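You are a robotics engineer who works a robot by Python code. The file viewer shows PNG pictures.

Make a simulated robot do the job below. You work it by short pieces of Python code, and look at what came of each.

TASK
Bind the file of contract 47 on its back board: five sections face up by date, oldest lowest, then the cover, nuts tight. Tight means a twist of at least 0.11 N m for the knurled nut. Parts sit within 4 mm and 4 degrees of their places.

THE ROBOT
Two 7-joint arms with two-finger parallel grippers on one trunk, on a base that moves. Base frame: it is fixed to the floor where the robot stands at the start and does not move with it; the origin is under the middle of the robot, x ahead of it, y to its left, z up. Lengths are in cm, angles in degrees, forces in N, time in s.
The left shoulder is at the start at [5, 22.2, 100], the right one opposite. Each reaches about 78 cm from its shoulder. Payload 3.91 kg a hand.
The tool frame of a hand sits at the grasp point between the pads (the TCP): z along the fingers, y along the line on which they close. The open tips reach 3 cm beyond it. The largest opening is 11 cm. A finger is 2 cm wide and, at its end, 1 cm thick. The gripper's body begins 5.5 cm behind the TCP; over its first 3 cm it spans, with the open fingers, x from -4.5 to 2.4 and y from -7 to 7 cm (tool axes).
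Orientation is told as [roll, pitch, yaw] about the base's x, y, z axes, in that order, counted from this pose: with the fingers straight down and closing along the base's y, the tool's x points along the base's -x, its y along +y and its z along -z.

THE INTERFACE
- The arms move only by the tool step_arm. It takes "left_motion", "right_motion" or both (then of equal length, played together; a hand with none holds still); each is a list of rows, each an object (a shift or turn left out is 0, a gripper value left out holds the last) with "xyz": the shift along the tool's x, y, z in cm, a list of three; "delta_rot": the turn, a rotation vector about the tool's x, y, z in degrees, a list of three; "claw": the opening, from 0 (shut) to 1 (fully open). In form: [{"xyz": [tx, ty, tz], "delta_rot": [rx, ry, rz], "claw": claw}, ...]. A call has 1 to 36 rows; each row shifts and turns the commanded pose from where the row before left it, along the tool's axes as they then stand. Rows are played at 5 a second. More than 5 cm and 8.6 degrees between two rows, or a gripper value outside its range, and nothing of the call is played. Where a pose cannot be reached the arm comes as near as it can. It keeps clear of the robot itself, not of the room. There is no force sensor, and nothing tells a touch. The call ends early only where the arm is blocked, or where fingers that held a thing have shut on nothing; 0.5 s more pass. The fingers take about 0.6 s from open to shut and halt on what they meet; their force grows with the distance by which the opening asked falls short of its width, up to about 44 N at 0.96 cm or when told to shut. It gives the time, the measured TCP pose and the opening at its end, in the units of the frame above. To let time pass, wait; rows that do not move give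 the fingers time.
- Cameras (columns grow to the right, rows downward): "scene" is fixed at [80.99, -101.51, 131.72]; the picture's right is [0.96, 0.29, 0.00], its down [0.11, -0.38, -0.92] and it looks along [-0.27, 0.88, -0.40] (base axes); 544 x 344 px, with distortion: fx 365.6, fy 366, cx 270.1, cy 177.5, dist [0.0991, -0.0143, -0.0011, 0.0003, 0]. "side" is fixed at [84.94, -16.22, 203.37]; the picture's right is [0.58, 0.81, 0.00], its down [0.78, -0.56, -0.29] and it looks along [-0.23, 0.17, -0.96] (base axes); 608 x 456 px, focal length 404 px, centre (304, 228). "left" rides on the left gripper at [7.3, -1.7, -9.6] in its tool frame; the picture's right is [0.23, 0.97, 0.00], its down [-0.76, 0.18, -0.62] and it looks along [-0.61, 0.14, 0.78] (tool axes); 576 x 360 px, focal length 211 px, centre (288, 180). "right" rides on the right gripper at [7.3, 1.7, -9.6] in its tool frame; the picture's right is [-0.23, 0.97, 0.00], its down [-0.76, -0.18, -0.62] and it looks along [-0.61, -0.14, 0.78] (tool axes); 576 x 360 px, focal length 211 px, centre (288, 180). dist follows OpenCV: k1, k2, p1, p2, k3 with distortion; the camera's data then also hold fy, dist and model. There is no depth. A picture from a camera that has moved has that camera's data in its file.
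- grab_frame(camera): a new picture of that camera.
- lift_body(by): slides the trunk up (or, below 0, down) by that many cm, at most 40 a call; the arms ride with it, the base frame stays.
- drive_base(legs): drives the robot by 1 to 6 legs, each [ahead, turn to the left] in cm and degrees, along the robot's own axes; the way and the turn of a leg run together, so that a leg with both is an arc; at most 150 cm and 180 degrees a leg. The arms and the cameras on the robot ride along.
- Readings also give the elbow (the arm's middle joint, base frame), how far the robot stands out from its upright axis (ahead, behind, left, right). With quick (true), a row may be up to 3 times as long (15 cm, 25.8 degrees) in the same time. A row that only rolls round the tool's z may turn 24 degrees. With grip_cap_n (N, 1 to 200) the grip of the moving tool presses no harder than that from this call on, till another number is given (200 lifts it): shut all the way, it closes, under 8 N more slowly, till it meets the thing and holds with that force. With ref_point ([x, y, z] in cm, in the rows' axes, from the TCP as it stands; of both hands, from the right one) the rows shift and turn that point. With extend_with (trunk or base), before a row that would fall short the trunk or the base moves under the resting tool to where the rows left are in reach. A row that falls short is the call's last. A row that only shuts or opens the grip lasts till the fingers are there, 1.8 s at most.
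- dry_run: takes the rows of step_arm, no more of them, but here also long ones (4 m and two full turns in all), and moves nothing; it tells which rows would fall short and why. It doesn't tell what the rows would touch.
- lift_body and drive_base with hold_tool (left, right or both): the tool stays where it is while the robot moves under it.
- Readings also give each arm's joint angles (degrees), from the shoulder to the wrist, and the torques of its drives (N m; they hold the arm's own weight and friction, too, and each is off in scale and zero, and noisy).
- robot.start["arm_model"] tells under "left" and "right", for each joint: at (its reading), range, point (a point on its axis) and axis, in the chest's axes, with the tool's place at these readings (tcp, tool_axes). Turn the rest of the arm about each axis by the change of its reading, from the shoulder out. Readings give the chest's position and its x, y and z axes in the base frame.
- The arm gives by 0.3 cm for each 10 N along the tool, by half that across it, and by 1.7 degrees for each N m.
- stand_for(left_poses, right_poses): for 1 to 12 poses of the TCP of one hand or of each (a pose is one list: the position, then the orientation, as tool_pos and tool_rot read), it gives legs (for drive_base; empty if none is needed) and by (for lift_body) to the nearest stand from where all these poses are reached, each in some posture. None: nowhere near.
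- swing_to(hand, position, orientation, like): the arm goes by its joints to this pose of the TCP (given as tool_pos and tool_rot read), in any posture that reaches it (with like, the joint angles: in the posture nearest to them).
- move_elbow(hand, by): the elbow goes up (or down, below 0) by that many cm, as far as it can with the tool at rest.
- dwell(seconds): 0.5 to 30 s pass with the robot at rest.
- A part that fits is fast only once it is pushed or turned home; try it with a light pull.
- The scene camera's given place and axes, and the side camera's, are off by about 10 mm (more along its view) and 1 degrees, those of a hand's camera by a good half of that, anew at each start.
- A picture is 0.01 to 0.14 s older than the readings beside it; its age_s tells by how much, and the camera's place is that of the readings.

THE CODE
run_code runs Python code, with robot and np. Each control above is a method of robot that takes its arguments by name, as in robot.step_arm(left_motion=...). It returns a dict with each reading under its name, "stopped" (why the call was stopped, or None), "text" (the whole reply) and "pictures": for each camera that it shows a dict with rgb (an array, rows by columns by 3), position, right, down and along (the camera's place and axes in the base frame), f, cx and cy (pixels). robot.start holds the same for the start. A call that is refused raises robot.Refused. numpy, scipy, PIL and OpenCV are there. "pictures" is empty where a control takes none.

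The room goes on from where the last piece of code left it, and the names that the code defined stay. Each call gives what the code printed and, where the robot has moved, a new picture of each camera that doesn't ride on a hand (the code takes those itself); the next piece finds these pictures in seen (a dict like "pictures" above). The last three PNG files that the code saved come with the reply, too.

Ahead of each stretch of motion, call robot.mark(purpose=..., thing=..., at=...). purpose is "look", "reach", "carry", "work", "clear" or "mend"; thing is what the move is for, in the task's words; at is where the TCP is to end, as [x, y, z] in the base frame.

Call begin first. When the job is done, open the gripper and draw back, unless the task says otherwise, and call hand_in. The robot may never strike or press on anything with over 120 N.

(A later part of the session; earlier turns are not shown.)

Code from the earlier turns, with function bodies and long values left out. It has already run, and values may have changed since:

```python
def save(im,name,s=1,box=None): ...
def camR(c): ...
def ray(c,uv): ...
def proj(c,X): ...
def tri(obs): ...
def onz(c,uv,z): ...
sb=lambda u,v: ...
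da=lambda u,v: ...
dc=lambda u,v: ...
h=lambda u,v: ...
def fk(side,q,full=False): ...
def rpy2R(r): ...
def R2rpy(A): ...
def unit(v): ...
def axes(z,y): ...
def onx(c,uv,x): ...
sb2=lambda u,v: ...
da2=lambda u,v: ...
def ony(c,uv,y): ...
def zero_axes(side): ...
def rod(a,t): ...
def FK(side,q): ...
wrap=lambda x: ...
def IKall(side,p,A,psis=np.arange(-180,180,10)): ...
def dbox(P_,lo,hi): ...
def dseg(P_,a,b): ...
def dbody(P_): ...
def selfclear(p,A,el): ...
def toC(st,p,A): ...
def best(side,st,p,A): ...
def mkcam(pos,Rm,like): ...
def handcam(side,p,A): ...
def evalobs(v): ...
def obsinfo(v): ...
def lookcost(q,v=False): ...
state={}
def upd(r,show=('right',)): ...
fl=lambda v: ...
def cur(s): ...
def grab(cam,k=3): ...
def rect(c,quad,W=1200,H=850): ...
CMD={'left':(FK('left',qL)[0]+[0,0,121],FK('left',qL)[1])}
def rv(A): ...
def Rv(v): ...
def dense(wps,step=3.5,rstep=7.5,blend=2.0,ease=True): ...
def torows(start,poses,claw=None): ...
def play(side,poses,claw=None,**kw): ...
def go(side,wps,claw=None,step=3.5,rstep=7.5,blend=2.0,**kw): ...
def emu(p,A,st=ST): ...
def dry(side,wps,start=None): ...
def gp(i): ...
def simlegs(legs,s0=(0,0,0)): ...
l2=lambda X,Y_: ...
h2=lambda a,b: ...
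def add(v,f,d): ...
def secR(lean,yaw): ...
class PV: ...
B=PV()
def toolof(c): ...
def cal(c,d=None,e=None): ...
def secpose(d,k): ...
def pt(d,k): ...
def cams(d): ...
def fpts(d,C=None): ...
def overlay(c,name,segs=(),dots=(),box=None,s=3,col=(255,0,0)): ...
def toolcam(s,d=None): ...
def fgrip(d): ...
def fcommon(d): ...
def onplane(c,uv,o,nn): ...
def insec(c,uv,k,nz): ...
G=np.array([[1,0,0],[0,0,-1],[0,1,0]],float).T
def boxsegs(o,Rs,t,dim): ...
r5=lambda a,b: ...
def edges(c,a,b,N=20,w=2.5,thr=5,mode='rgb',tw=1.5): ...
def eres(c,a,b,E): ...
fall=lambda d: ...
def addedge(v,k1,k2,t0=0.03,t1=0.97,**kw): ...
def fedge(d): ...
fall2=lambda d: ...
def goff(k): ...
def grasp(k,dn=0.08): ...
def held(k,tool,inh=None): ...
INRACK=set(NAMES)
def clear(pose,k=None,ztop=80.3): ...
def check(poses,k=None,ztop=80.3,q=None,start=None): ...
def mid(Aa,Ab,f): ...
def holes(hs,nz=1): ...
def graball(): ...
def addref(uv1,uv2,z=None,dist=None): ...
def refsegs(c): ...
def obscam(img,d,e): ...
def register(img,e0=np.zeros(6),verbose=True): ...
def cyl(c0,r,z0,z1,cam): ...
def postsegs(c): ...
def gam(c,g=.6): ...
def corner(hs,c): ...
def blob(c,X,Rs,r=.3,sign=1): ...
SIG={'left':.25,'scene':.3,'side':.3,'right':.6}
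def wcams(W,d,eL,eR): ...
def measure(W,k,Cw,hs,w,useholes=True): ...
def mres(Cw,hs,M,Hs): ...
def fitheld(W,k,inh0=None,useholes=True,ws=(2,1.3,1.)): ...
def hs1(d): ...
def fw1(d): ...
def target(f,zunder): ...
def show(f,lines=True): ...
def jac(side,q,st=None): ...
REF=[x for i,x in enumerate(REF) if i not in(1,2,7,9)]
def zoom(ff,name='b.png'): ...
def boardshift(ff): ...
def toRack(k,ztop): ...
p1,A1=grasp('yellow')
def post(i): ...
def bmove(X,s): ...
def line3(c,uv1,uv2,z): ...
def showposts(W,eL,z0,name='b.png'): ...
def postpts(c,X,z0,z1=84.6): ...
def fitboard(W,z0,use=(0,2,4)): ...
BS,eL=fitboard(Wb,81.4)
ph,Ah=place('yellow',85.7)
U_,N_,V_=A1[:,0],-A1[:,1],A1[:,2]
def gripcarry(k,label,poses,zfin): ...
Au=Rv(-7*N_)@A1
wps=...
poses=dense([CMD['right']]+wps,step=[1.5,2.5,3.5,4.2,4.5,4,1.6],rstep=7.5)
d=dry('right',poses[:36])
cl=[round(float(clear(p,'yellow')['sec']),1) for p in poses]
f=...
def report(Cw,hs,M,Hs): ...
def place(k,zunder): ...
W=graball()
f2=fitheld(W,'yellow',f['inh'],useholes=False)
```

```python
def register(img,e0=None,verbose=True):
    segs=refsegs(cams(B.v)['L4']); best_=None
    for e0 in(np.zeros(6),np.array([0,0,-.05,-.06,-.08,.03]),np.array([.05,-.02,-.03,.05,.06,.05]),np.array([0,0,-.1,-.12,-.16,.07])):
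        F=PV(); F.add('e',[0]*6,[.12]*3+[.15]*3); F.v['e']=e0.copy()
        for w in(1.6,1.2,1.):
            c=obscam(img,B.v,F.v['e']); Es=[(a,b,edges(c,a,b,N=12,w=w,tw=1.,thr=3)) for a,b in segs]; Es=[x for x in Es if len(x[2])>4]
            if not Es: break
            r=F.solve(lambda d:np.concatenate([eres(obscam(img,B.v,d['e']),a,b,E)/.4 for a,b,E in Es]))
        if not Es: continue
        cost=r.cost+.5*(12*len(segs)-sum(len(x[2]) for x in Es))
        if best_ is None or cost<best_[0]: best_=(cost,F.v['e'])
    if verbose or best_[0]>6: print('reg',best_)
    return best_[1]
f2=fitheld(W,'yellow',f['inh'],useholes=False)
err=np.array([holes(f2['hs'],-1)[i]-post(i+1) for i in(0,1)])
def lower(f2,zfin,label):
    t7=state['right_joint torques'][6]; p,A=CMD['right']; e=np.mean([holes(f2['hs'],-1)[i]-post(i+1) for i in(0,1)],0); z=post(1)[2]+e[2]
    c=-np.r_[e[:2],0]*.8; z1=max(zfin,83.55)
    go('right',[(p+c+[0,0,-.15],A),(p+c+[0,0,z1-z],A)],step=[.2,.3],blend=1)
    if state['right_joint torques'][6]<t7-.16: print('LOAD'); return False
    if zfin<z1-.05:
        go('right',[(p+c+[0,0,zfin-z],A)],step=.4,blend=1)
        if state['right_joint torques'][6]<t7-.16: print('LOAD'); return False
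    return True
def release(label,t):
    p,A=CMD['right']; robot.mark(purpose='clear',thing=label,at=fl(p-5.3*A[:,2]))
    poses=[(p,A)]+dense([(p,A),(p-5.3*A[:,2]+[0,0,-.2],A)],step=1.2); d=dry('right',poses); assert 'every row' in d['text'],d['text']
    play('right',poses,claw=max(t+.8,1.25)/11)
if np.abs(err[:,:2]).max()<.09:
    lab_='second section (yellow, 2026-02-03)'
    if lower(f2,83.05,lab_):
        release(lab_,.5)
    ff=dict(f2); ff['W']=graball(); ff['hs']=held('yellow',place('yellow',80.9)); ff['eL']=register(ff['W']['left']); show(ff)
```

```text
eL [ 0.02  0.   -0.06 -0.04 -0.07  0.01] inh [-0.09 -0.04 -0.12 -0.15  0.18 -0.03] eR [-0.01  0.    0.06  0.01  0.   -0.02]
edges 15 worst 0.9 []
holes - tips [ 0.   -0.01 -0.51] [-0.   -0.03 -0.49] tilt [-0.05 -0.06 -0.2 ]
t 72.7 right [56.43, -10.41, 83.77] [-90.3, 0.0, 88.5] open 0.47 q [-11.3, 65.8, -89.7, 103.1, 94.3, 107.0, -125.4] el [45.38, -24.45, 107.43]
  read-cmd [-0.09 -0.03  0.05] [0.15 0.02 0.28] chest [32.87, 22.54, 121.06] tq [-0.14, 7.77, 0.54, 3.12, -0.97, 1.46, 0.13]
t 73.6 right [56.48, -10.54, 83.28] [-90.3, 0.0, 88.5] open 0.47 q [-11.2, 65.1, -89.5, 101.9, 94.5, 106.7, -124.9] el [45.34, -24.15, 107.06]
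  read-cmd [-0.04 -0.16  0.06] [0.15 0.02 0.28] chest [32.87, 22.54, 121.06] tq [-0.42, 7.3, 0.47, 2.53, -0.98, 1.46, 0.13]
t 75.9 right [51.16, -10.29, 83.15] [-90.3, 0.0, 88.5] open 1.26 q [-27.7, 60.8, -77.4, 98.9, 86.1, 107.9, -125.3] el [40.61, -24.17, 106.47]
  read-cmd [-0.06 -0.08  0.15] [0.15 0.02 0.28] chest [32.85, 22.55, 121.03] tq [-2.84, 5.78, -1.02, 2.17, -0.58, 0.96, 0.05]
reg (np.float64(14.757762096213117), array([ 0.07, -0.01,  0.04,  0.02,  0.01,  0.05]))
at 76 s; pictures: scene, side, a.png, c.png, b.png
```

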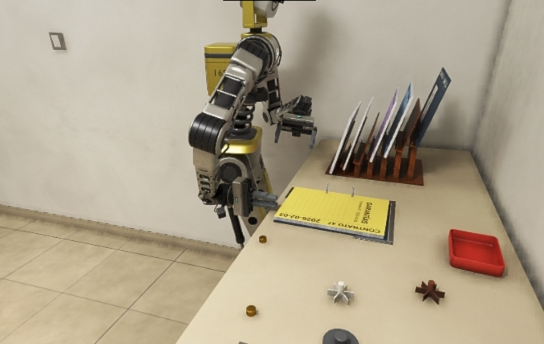

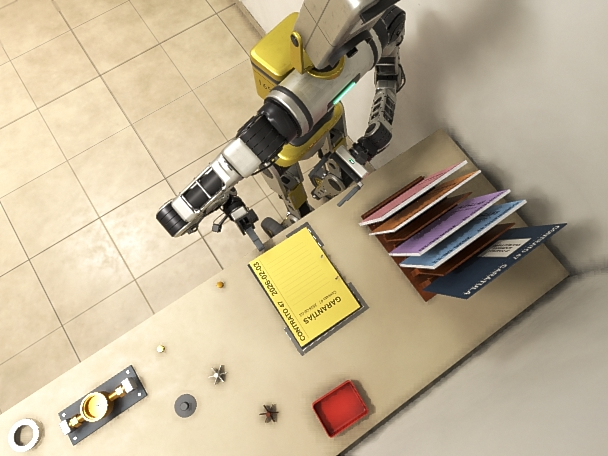

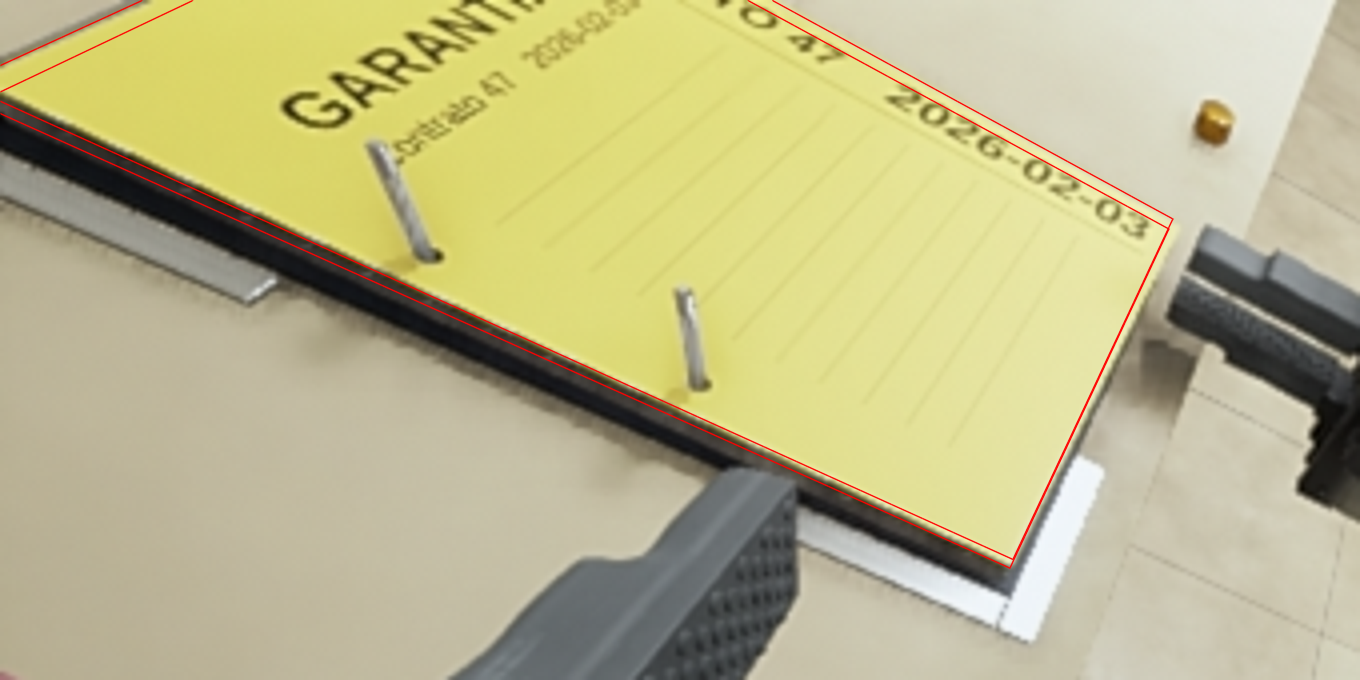

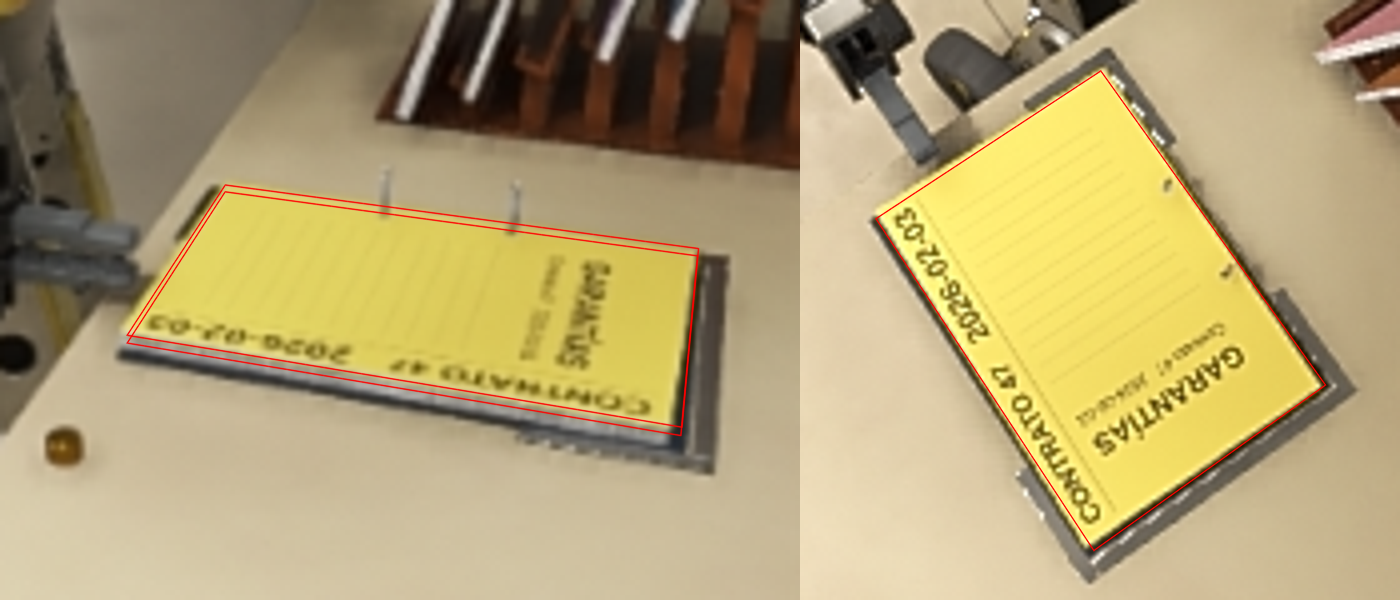

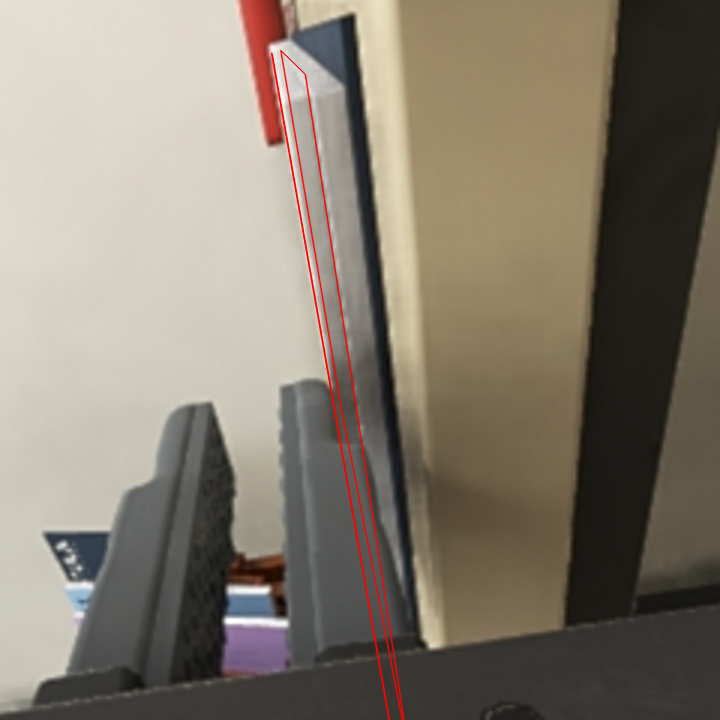

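```python
SEG2=[('left','BRf','BLf',.03,.9),('left','BRf','TRf',.03,.5),('left','BLf','TLf',.02,.15),
     ('scene','BLf','TLf',.1,.9),('scene','BRf','TRf',.05,.4),
     ('side','BRf','BLf',.05,.95),('side','TRf','TLf',.05,.95),('side','BLf','TLf',.05,.95),('side','BRf','TRf',.05,.55)]
def fitlying(W,k,zunder,x0=(-.2,0,0,0,0,-.5),segs=SEG2):
    eL=register(W['left'],verbose=False); Cw=wcams(W,B.v,eL,None); o,Rs,t,dim=held(k,place(k,zunder)); F=PV(); F.add('s',[0]*6,[.5,.5,.2,.3,.3,2]); F.v['s']=np.array(x0,float)
    hsof=lambda d:(o+d['s'][:3],Rv(d['s'][3:])@Rs,t,dim)
    for w in(2,1.3,1):
        M=[]
        for v,a,b,t0,t1 in segs:
            A_,B_=corner(hsof(F.v),a),corner(hsof(F.v),b); E=edges(Cw[v],A_+t0*(B_-A_),A_+t1*(B_-A_),N=16,w=w)
            if len(E)>4: M.append((v,a,b,[(t0+t_*(t1-t0),uv) for t_,uv in E]))
        F.solve(lambda d:mres(Cw,hsof(d),M,[]))
    print(k,'centre off',F.v['s'],F.sd['s']); report(Cw,hsof(F.v),M,[]); return dict(W=W,k=k,hs=hsof(F.v),eL=eL,eR=None)
poses=toRack('pink',81.4); check(poses,ztop=81.4); d=dry('right',poses); print(d['text'])
cl=[clear(p,None,81.4) for p in poses]
if 'every row' in d['text'] and min(c['left'] for c in cl)>2:
    p1,A1=grasp('pink'); robot.mark(purpose='reach',thing='third section (pink, 2026-05-28)',at=fl(p1))
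    r=play('right',poses,claw=[None]*4+[0.22]*(len(poses)-4))
Wb=graball(); overlay(cal(Wb['right']),'a.png',boxsegs(*secpose(B.v,'pink')),box=(100,0,576,300),s=2);
BS,eL=fitboard(ff['W'],81.9); showposts(ff['W'],eL,81.4); fitlying(ff['W'],'yellow',80.9);
```

```text
23 rows {'sec': (0.9, 22), 'rest': (0.8, 22), 'table': (1.8, 0), 'posts': (3.3, 15), 'stack': (0.8, 0), 'left': (2.2, 21), 'body': (9.9, 0)}
 qmin [ -31.   60.  -78.  101.  -13.   34. -147.] qmax [  18.   83.  -44.  111.   86.  110. -107.] end [  18.   60.  -55.  111.  -13.   34. -107.] self 8.0
every row is in reach
t 80.8 right [69.11, 20.11, 96.14] [-90.4, 74.7, 178.2] open 2.44 q [18.9, 60.8, -57.1, 111.7, -11.0, 33.6, -108.9] el [53.8, -21.46, 106.38]
  read-cmd [-0.08  0.07  0.02] [ 0.11  0.15 -0.12] chest [32.86, 22.55, 121.02] tq [6.76, 5.18, 4.91, 3.48, 0.47, 0.54, -0.03]
reg (np.float64(14.757762096213117), array([ 0.07, -0.01,  0.04,  0.02,  0.01,  0.05]))
board [-0.11 -0.07 -0.02] [0.02 0.02 0.18] [(0.06, 0.07), (0.16, 0.1), (0.11, 0.07), (-0.09, 0.05), (0.1, 0.1)] width 5.2
reg (np.float64(14.757762096213117), array([ 0.07, -0.01,  0.04,  0.02,  0.01,  0.05]))
yellow centre off [-0.27  0.02  0.03 -0.07 -0.07 -1.08] [0.02 0.03 0.05 0.28 0.15 0.16]
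edges 9 worst 0.9 []
holes - tips [-0.09  0.09 -3.88] [-0.1  -0.06 -3.85] tilt [-0.07 -0.07 -1.08]
at 81 s; pictures: scene, side, a.png, b.png
```

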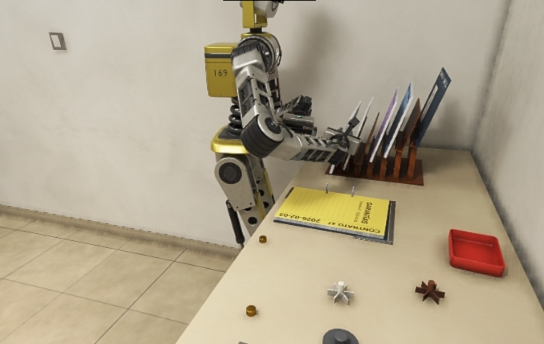

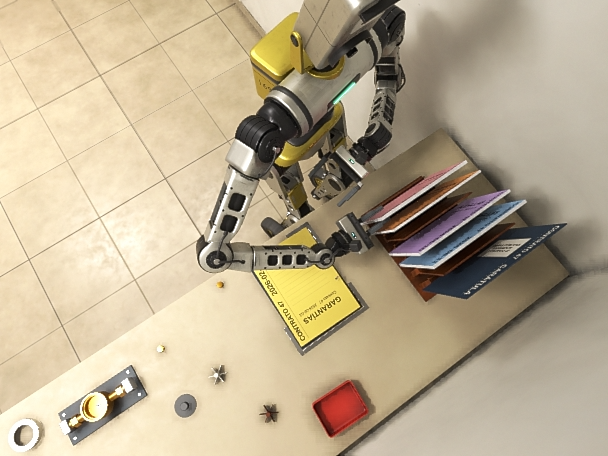

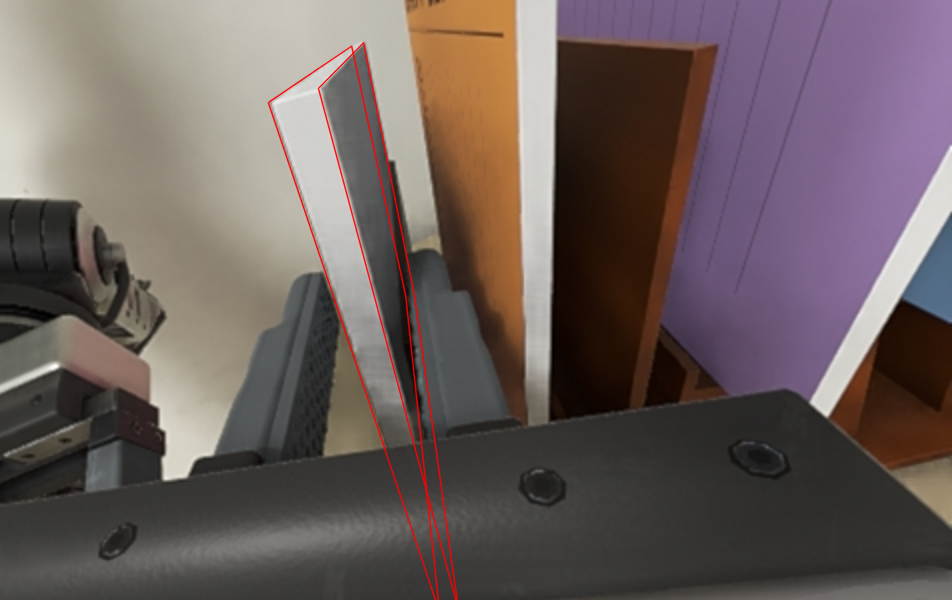

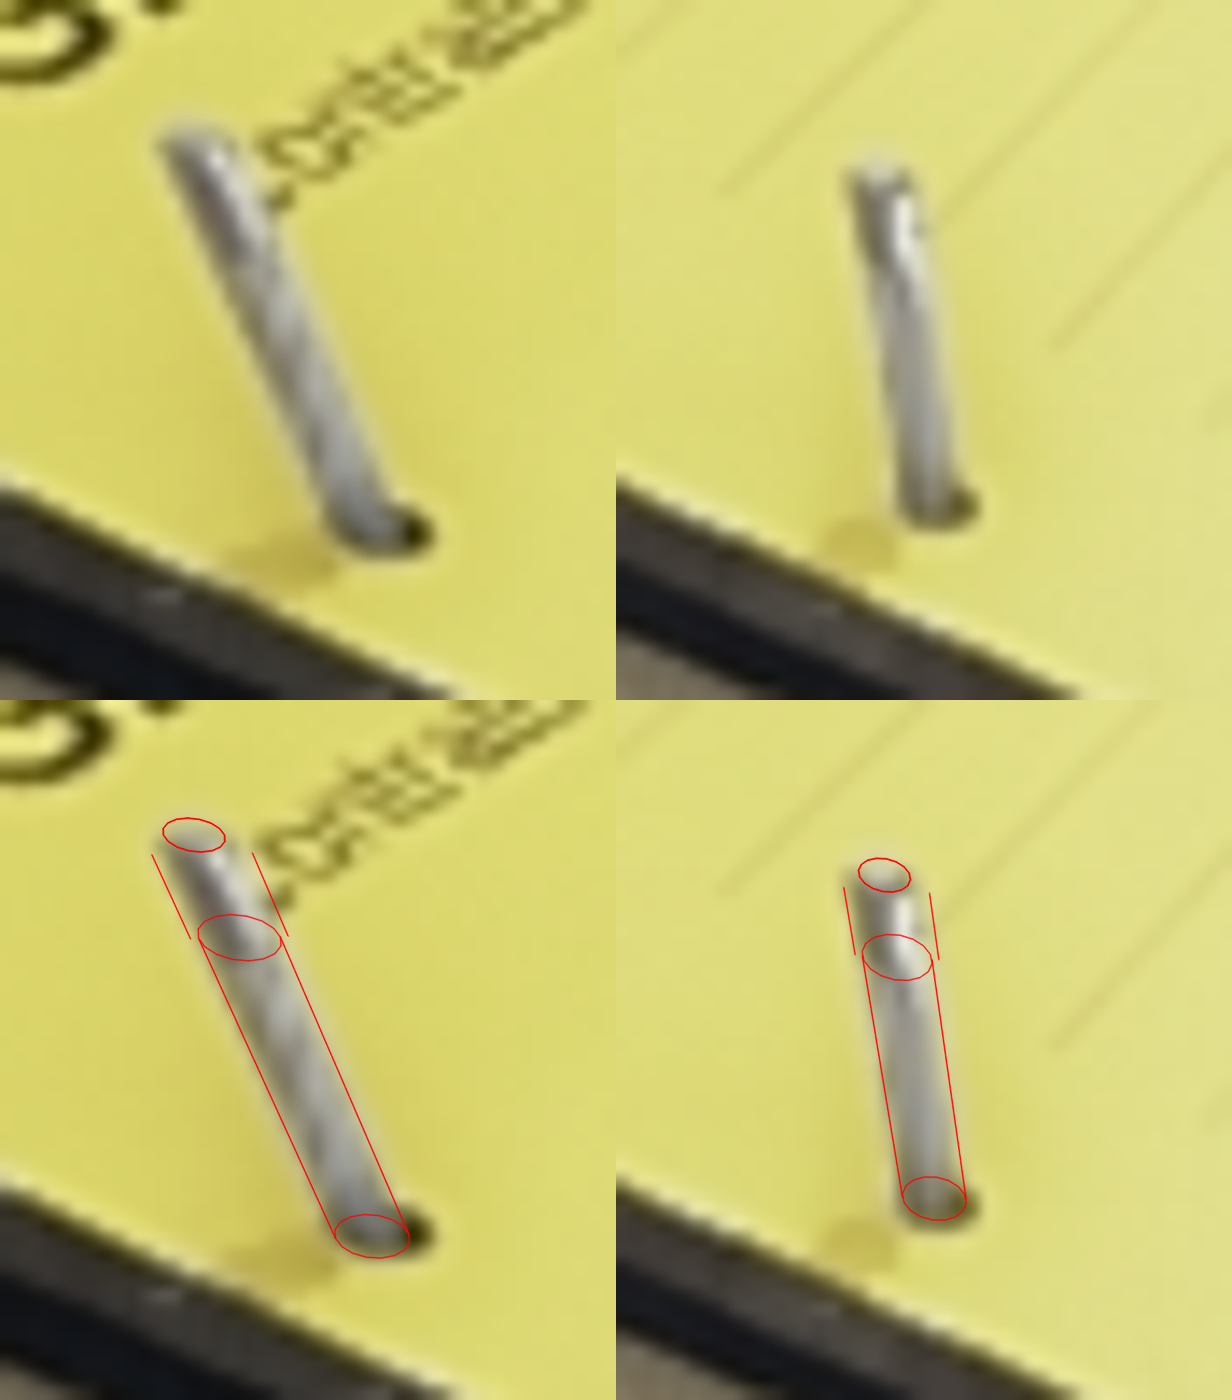

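```python
INRACK.discard('pink')
ph,Ah=place('pink',85.7); ph=ph+[.12,0,0]; U_,N_,V_=A1[:,0],-A1[:,1],A1[:,2]
wps=[(p1+2.5*U_+.3*N_,A1),(p1+6.5*U_+.7*N_-6*V_,A1),(p1+7.5*U_+.7*N_-31.5*V_,A1),(np.array([66.5,-14.5,99.]),mid(A1,Ah,.33)),(ph+[0,0,4],Ah),(ph,Ah)]
poses=dense([CMD['right']]+wps,step=[1.5,2.5,3.5,3.5,3.5,1.6],rstep=7.5); check(poses,'pink',81.4); d=dry('right',poses[:36]); print(d['text']); cl=[clear(p,'pink',81.4) for p in poses]
for k in('sec','left','posts'): print(k,[round(float(c[k]),1) for c in cl])
lab_='third section (pink, 2026-05-28)'
if min(c['sec'] for c in cl[4:])>1.9 and min(c['left'] for c in cl)>2 and min(c['posts'] for c in cl[:-4])>2 and 'every row' in d['text'] and len(poses)<=36:
    gripcarry('pink',lab_,poses,83.55)
    W=graball(); f=fitheld(W,'pink'); show(f)
```

```text
32 rows {'sec': (1.4, 16), 'rest': (-0.7, 0), 'table': (0.8, 31), 'posts': (0.9, 31), 'stack': (3.3, 31), 'left': (2.2, 0), 'body': (11.4, 28)}
 qmin [ -63.   60. -105.   87.  -11.   33. -132.] qmax [  25.   98.  -28.  117.   81.  101. -105.] end [ -54.   60.  -37.  109.   80.   87. -126.] self 9.4
every row is in reach
sec [2.3, 2.4, 2.6, 2.7, 2.9, 3.9, 3.9, 3.9, 3.9, 3.9, 3.9, 3.9, 3.7, 3.5, 2.7, 1.8, 1.4, 1.6, 2.3, 3.4, 3.8, 4.0, 4.9, 6.4, 8.0, 9.8, 11.8, 13.7, 14.7, 14.7, 14.7, 14.7]
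left [2.2, 2.3, 2.8, 4.2, 6.2, 6.8, 6.8, 6.8, 6.8, 6.8, 6.8, 6.8, 6.9, 7.2, 7.8, 8.3, 9.0, 9.7, 10.1, 10.2, 10.3, 10.3, 10.2, 10.2, 10.1, 10.0, 9.9, 9.7, 9.8, 10.4, 10.8, 11.0]
posts [7.6, 8.4, 9.2, 9.9, 10.8, 8.5, 5.7, 3.5, 3.4, 3.5, 3.7, 3.8, 3.9, 4.2, 4.4, 4.7, 4.8, 5.0, 5.2, 5.4, 5.6, 5.8, 5.9, 6.0, 6.0, 5.8, 5.5, 5.0, 3.9, 2.4, 1.3, 0.9]
at 81 s; pictures: scene, side
```

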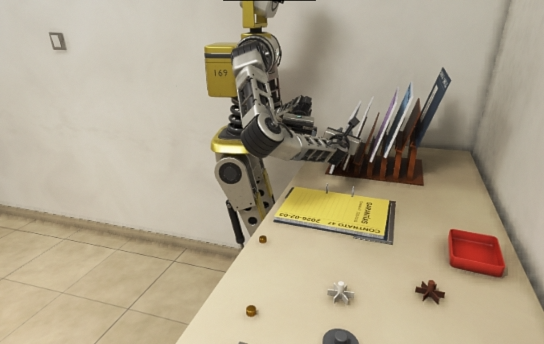

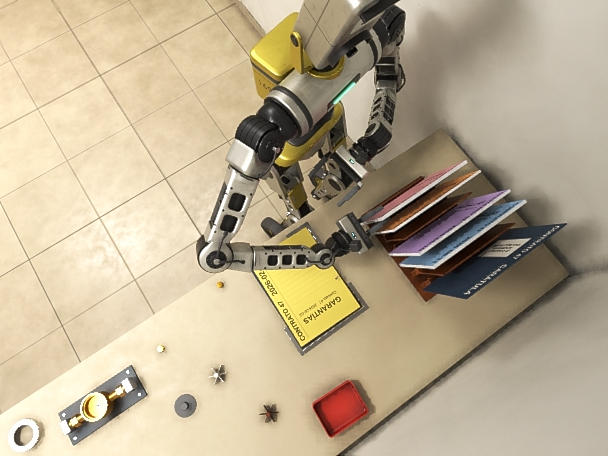

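```python
wps[2]=(p1+7.5*U_+.7*N_-32.5*V_,A1); wps[3]=(np.array([66.5,-16,99.]),mid(A1,Ah,.3))
def safecarry(k,wps,steps,ztop,lab_,zfin):
    poses=dense([CMD['right']]+wps,step=steps,rstep=7.5); check(poses,k,ztop); d=dry('right',poses[:36]); print(d['text']); cl=[clear(p,k,ztop) for p in poses]
    if min(c['sec'] for c in cl[4:])>1.9 and min(c['left'] for c in cl)>2 and min(c['posts'] for c in cl[:-4])>2 and 'every row' in d['text'] and len(poses)<=36:
        gripcarry(k,lab_,poses,zfin); return True
    for kk in('sec','rest','left','posts'): print(kk,[round(float(c[kk]),1) for c in cl])
    return False
if safecarry('pink',wps,[1.5,2.5,3.5,3.5,3.5,1.6],81.4,lab_,83.55):
    W=graball(); f=fitheld(W,'pink'); show(f)
```

```text
32 rows {'sec': (2.3, 0), 'rest': (-0.7, 0), 'table': (0.8, 31), 'posts': (0.9, 31), 'stack': (3.3, 31), 'left': (2.2, 0), 'body': (11.4, 28)}
 qmin [ -52.   61.  -68.   84.  -11.   33. -131.] qmax [  21.  100.  -39.  117.   89.  103. -105.] end [ -30.   68.  -67.  109.   89.  101. -128.] self 9.4
every row is in reach
t 81.4 right [69.12, 20.1, 96.21] [-90.0, 74.7, 178.4] open 0.87 q [18.8, 60.9, -57.0, 111.8, -11.0, 33.4, -109.0] el [53.58, -21.57, 106.4]
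  read-cmd [-0.07  0.06  0.09] [ 0.    0.15 -0.3 ] chest [32.87, 22.56, 121.02] tq [5.65, 4.45, 4.63, 4.13, 0.46, 0.87, 0.07]
t 88.3 right [56.35, -10.64, 86.31] [-90.0, -0.2, 88.9] open 0.87 q [-13.2, 70.1, -88.5, 109.2, 92.8, 107.1, -127.1] el [45.32, -25.31, 109.29]
  read-cmd [-0.17 -0.17  0.17] [ 0.2  -0.    0.37] chest [32.88, 22.53, 121.05] tq [0.34, 7.31, 0.93, 2.65, -1.4, 1.96, 0.22]
reg (np.float64(13.826104541402126), array([ 0.03, -0.02, -0.05, -0.04, -0.06,  0.03]))
eL [ 0.03 -0.02 -0.05 -0.04 -0.06  0.03] inh [-0.01 -0.03 -0.09 -0.18 -0.18 -0.11] eR [-0.    0.04  0.02  0.01  0.01 -0.  ]
edges 15 worst 1.1 [('left', array([0.1 , 0.06])), ('left', array([-0.12, -0.02])), ('side', array([0.08, 0.13])), ('side', array([0.04, 0.11]))]
holes - tips [-0.17 -0.04  1.06] [-0.17  0.04  1.04] tilt [0.12 0.24 0.52]
at 88 s; pictures: scene, side, a.png, c.png, b.png
```

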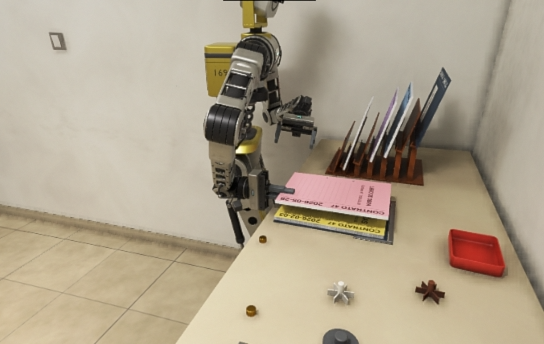

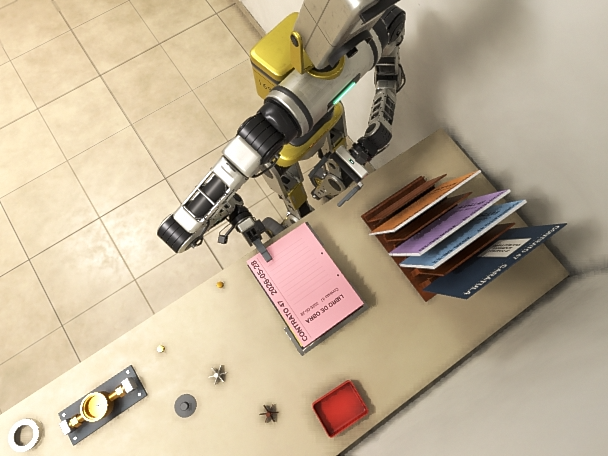

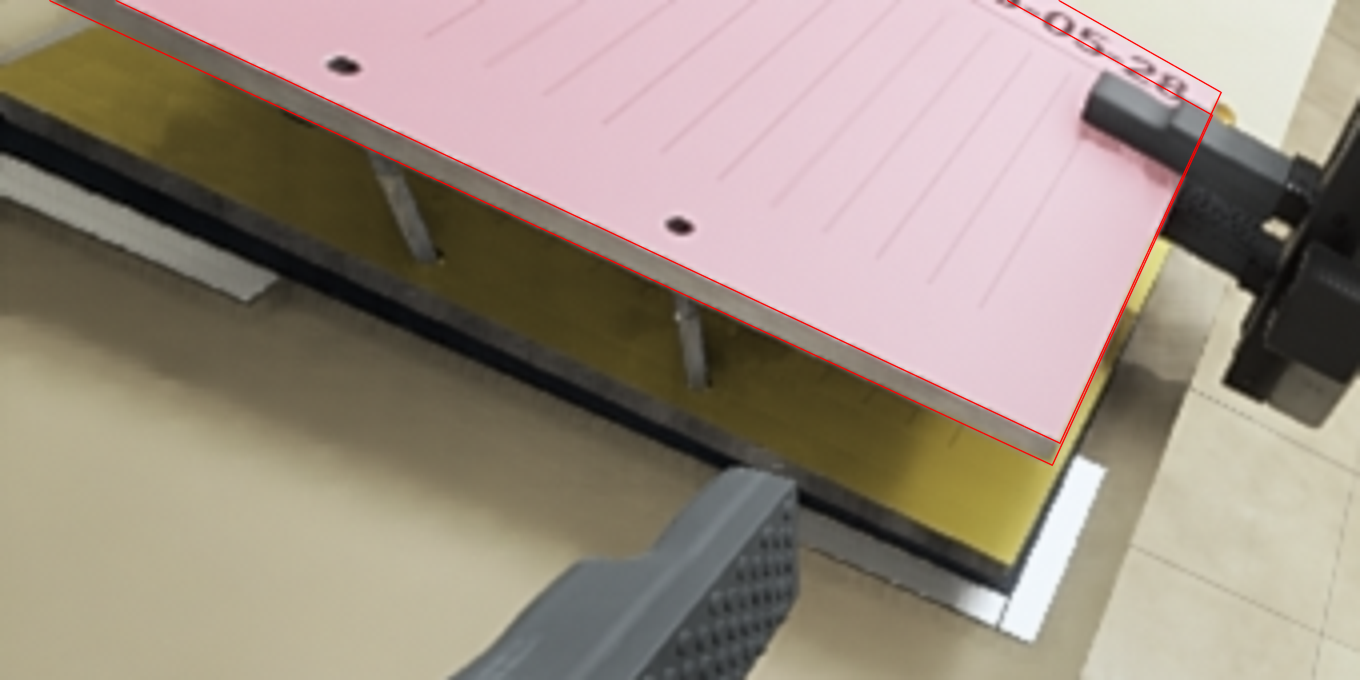

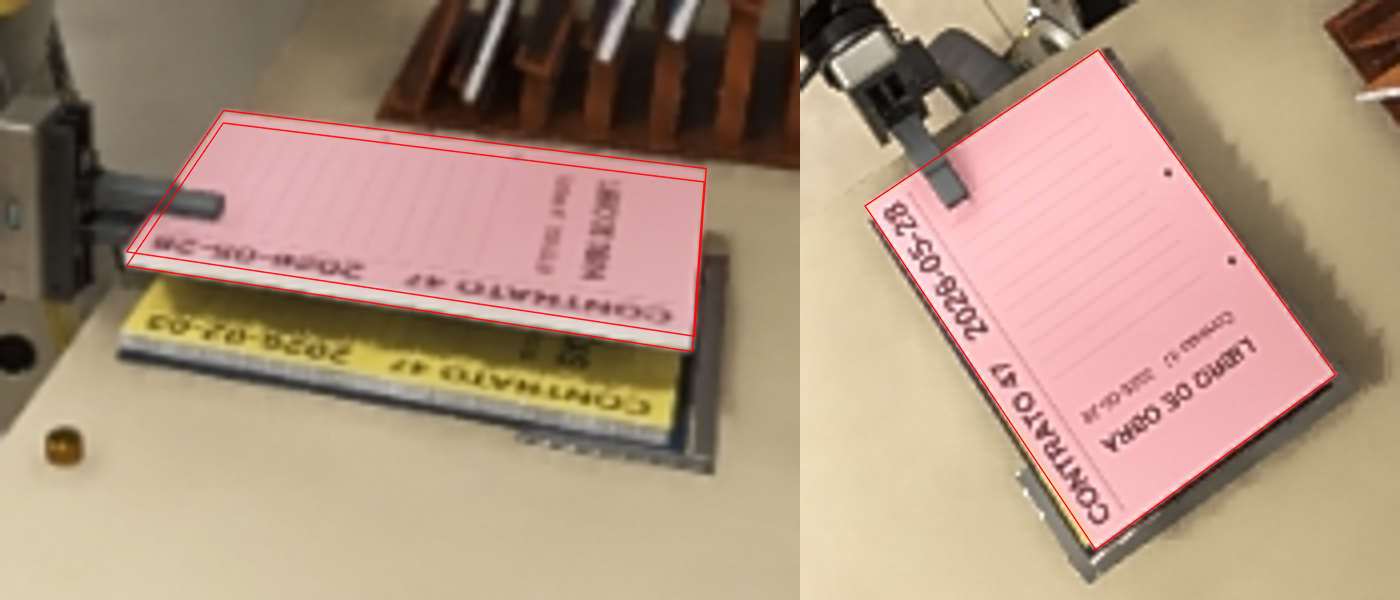

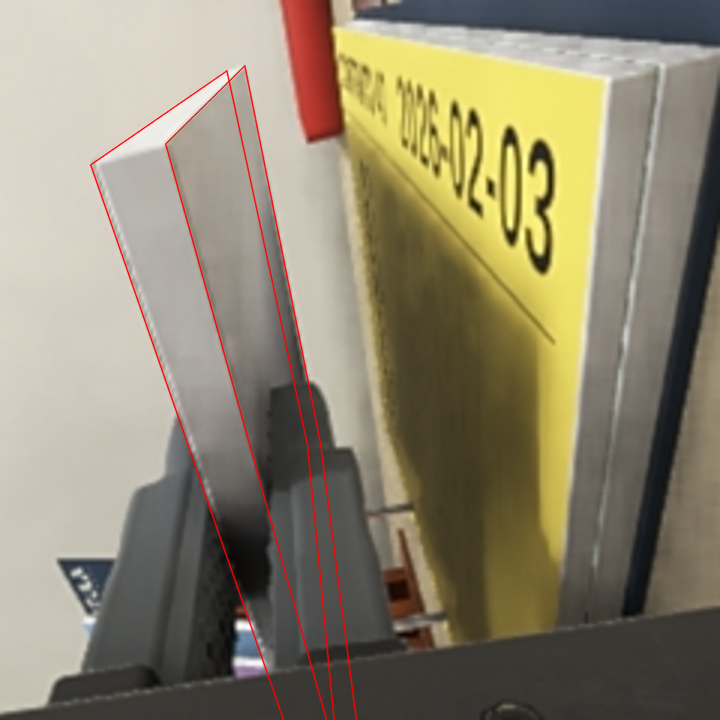

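```python
segs=refsegs(cams(B.v)['L4']); c=obscam(W['left'],B.v,f['eL']); print([(len(E),eres(c,a,b,E).mean().round(2) if E else None) for a,b in segs for E in [edges(c,a,b,N=12,w=1,tw=1.,thr=3)]])
r=go('right',[target(f,85.2),target(f,84.35)],step=.45,blend=1.2)
W=graball(); f2=fitheld(W,'pink',f['inh'],useholes=False)
err=np.array([holes(f2['hs'],-1)[i]-post(i+1) for i in(0,1)])
if np.abs(err[:,:2]).max()<.11 and err[:,2].max()<-.3 and lower(f2,83.55,lab_):
    release(lab_,.9); Wl=graball(); BS,eL=fitboard(Wl,82.8); ff=fitlying(Wl,'pink',81.4); show(ff)
else: zoom(f2)
```

```text
[(12, np.float64(0.03)), (12, np.float64(-0.03)), (12, np.float64(0.11)), (12, np.float64(-0.01)), (12, np.float64(0.08)), (9, np.float64(0.17)), (12, np.float64(0.0))]
t 89.6 right [56.5, -10.44, 84.69] [-90.1, 0.2, 88.1] open 0.87 q [-13.0, 67.1, -87.8, 105.6, 93.8, 106.8, -126.8] el [44.89, -25.08, 108.01]
  read-cmd [-0.06 -0.1   0.06] [-0.08  0.15  0.09] chest [32.88, 22.54, 121.05] tq [0.2, 7.21, 1.28, 2.66, -1.26, 1.9, 0.2]
reg (np.float64(11.054890317940064), array([ 0.04, -0.01, -0.03, -0.02, -0.05,  0.01]))
eL [ 0.04 -0.01 -0.03 -0.02 -0.05  0.01] inh [-0.01 -0.04 -0.09 -0.16 -0.13  0.01] eR [-0.   -0.02  0.07  0.    0.01 -0.02]
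edges 15 worst 0.9 []
holes - tips [ 0.08 -0.03 -0.59] [ 0.08 -0.07 -0.59] tilt [-0.25  0.1  -0.34]
t 90.7 right [56.46, -10.38, 84.09] [-90.7, -0.6, 87.9] open 0.87 q [-12.9, 65.8, -87.5, 103.9, 93.8, 107.1, -125.5] el [45.01, -24.62, 107.74]
  read-cmd [-0.04 -0.08  0.11] [ 0.7  -0.48 -0.11] chest [32.86, 22.54, 121.06] tq [-0.49, 7.31, 0.35, 2.4, -0.79, 1.05, -0.26]
LOAD
at 91 s; pictures: scene, side, b.png
```

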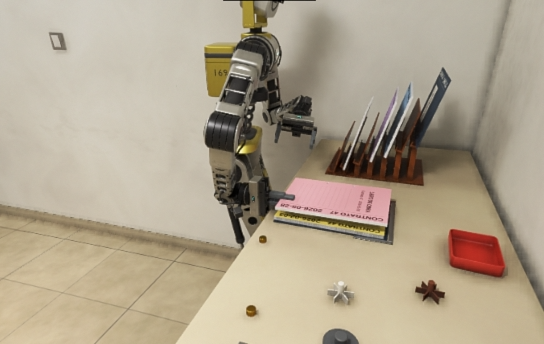

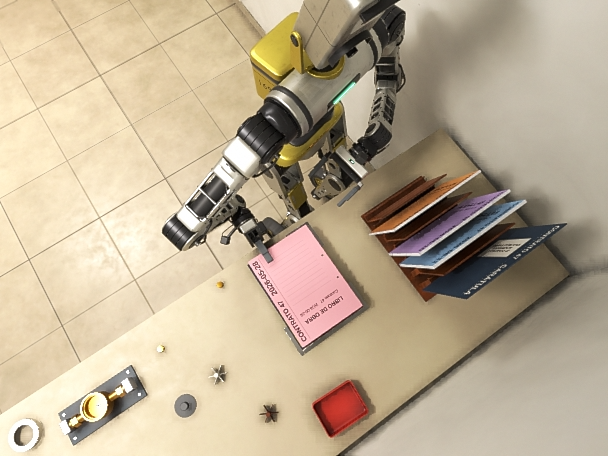

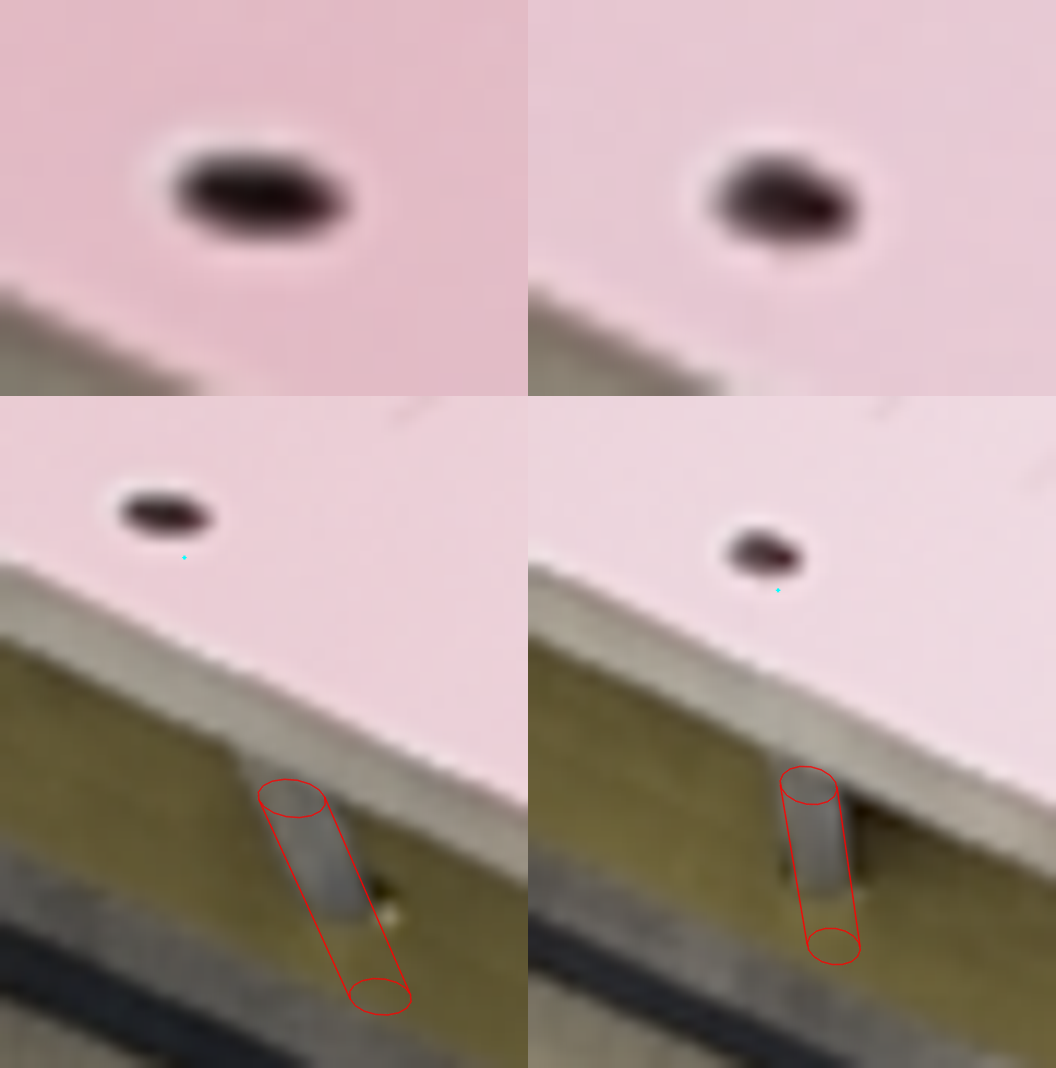

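```python
del REF[5]
W=graball(); f3=fitheld(W,'pink',f['inh'],useholes=False); zoom(f3); print(fitboard(W,82.0,use=(0,))[0] if False else '')
```

```text
eL [ 0.03 -0.   -0.01 -0.01 -0.06 -0.01] inh [-0.03 -0.03 -0.06 -0.09 -0.12 -0.01] eR [-0.01  0.04  0.04  0.    0.02 -0.01]
edges 15 worst 0.6 []
holes - tips [ 0.1   0.02 -0.8 ] [ 0.09 -0.06 -0.7 ] tilt [ 0.65 -0.58 -0.57]
at 91 s; pictures: b.png
```

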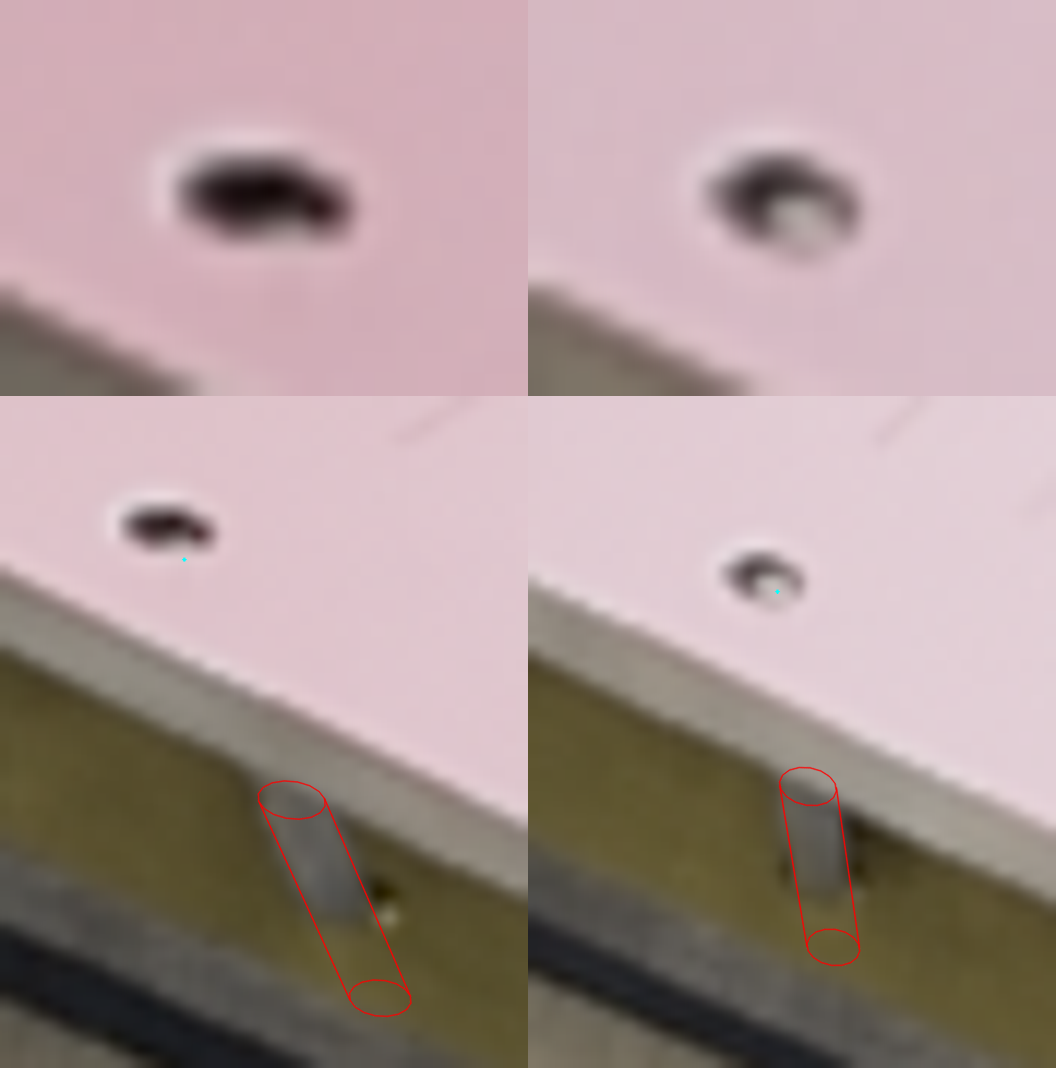

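```python
p,A=CMD['right']
r=go('right',[(p+[-.15,0,.05],A)],step=.1,blend=1)
W=graball(); f3=fitheld(W,'pink',f['inh'],useholes=False); zoom(f3)
```

```text
t 91.6 right [56.15, -10.4, 84.11] [-90.2, 0.3, 87.8] open 0.87 q [-13.2, 65.9, -87.7, 104.1, 93.9, 107.0, -126.3] el [45.01, -24.62, 107.74]
  read-cmd [-0.2  -0.1   0.08] [-0.18  0.05 -0.21] chest [32.9, 22.54, 121.05] tq [-0.54, 8.11, -0.19, 2.72, -0.98, 1.73, -0.01]
eL [ 0.06 -0.   -0.06 -0.01 -0.03 -0.02] inh [-0.02 -0.04 -0.07 -0.14 -0.09  0.22] eR [ 0.01 -0.01 -0.01  0.01  0.03 -0.01]
edges 15 worst 0.6 []
holes - tips [-0.09 -0.02 -1.12] [-0.1  -0.1  -1.11] tilt [-0.03 -0.03 -0.62]
at 92 s; pictures: scene, side, b.png
```

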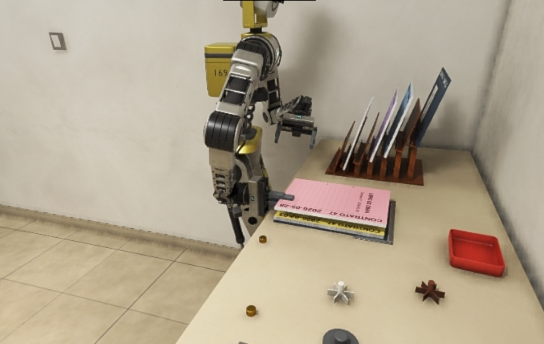

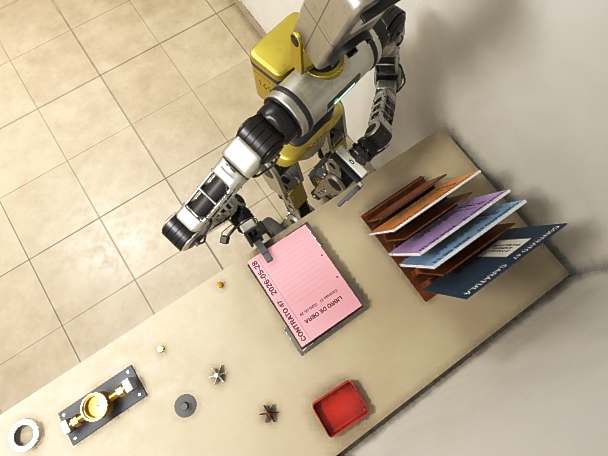

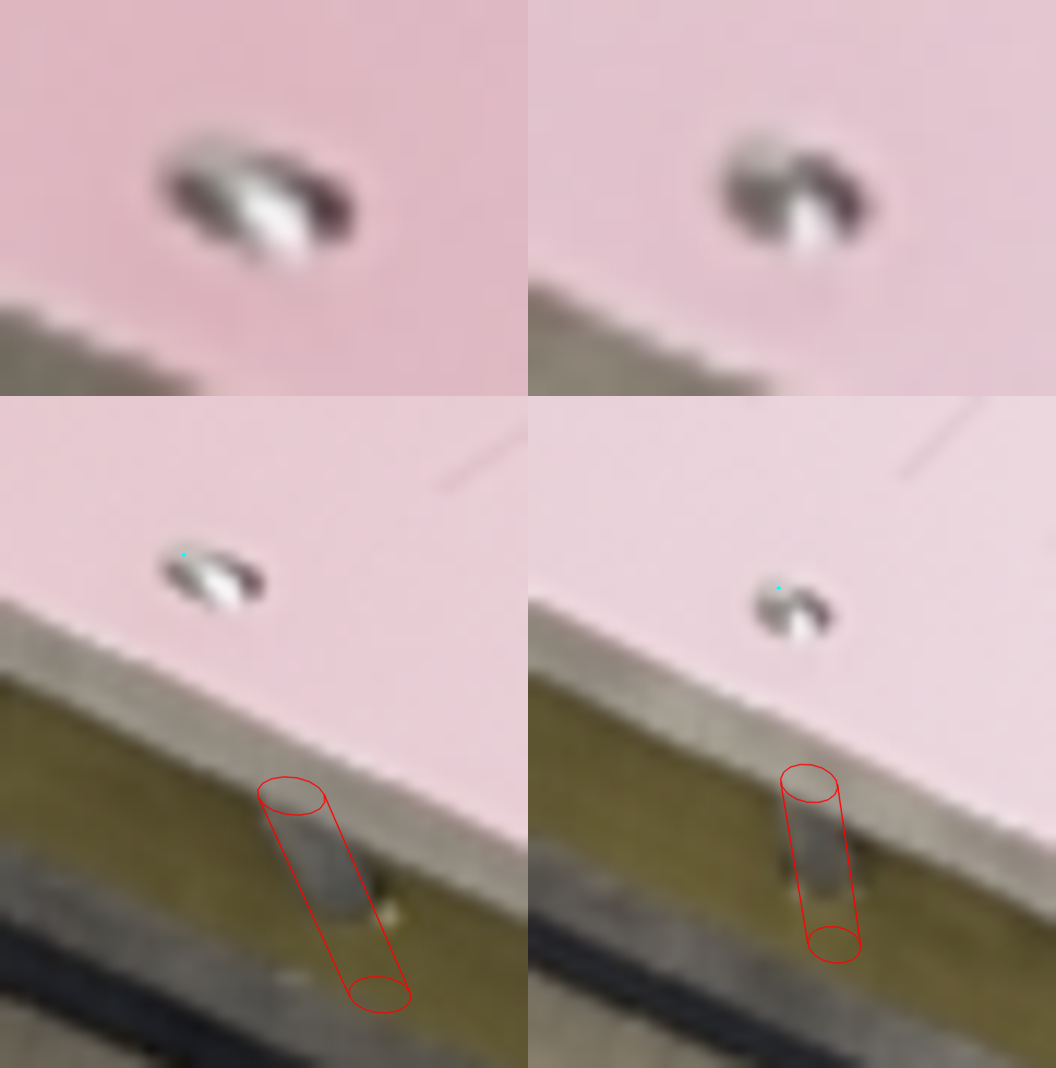

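```python
release(lab_,.9); Wl=graball(); BS,eL=fitboard(Wl,82.8); ff=fitlying(Wl,'pink',81.4); show(ff); showposts(Wl,eL,82.3)
```

```text
t 93.8 right [50.78, -10.25, 83.98] [-90.0, 0.3, 87.9] open 1.67 q [-29.1, 61.6, -76.6, 101.2, 85.8, 108.4, -126.7] el [40.84, -24.43, 107.22]
  read-cmd [-0.27 -0.14  0.18] [-0.17  0.25 -0.11] chest [32.85, 22.56, 121.09] tq [-2.91, 5.84, -0.59, 1.94, -0.53, 0.76, 0.0]
reg (np.float64(9.410344351354661), array([ 0.04, -0.24,  0.01,  0.01, -0.  ,  0.08]))
board [-0.15 -0.26 -0.32] [0.02 0.02 0.18] [(-0.12, 0.14), (-0.43, 0.04), (-0.23, 0.1), (-0.03, 0.1), (0.03, 0.1)] width 4.8
reg (np.float64(9.410344351354661), array([ 0.04, -0.24,  0.01,  0.01, -0.  ,  0.08]))
pink centre off [-0.18  0.11  0.14  0.16 -0.2  -0.7 ] [0.02 0.04 0.07 0.29 0.21 0.17]
edges 8 worst 1.7 []
holes - tips [-0.06  0.16 -3.24] [-0.07  0.06 -3.2 ] tilt [ 0.16 -0.2  -0.7 ]
at 94 s; pictures: scene, side, a.png, c.png, b.png
```

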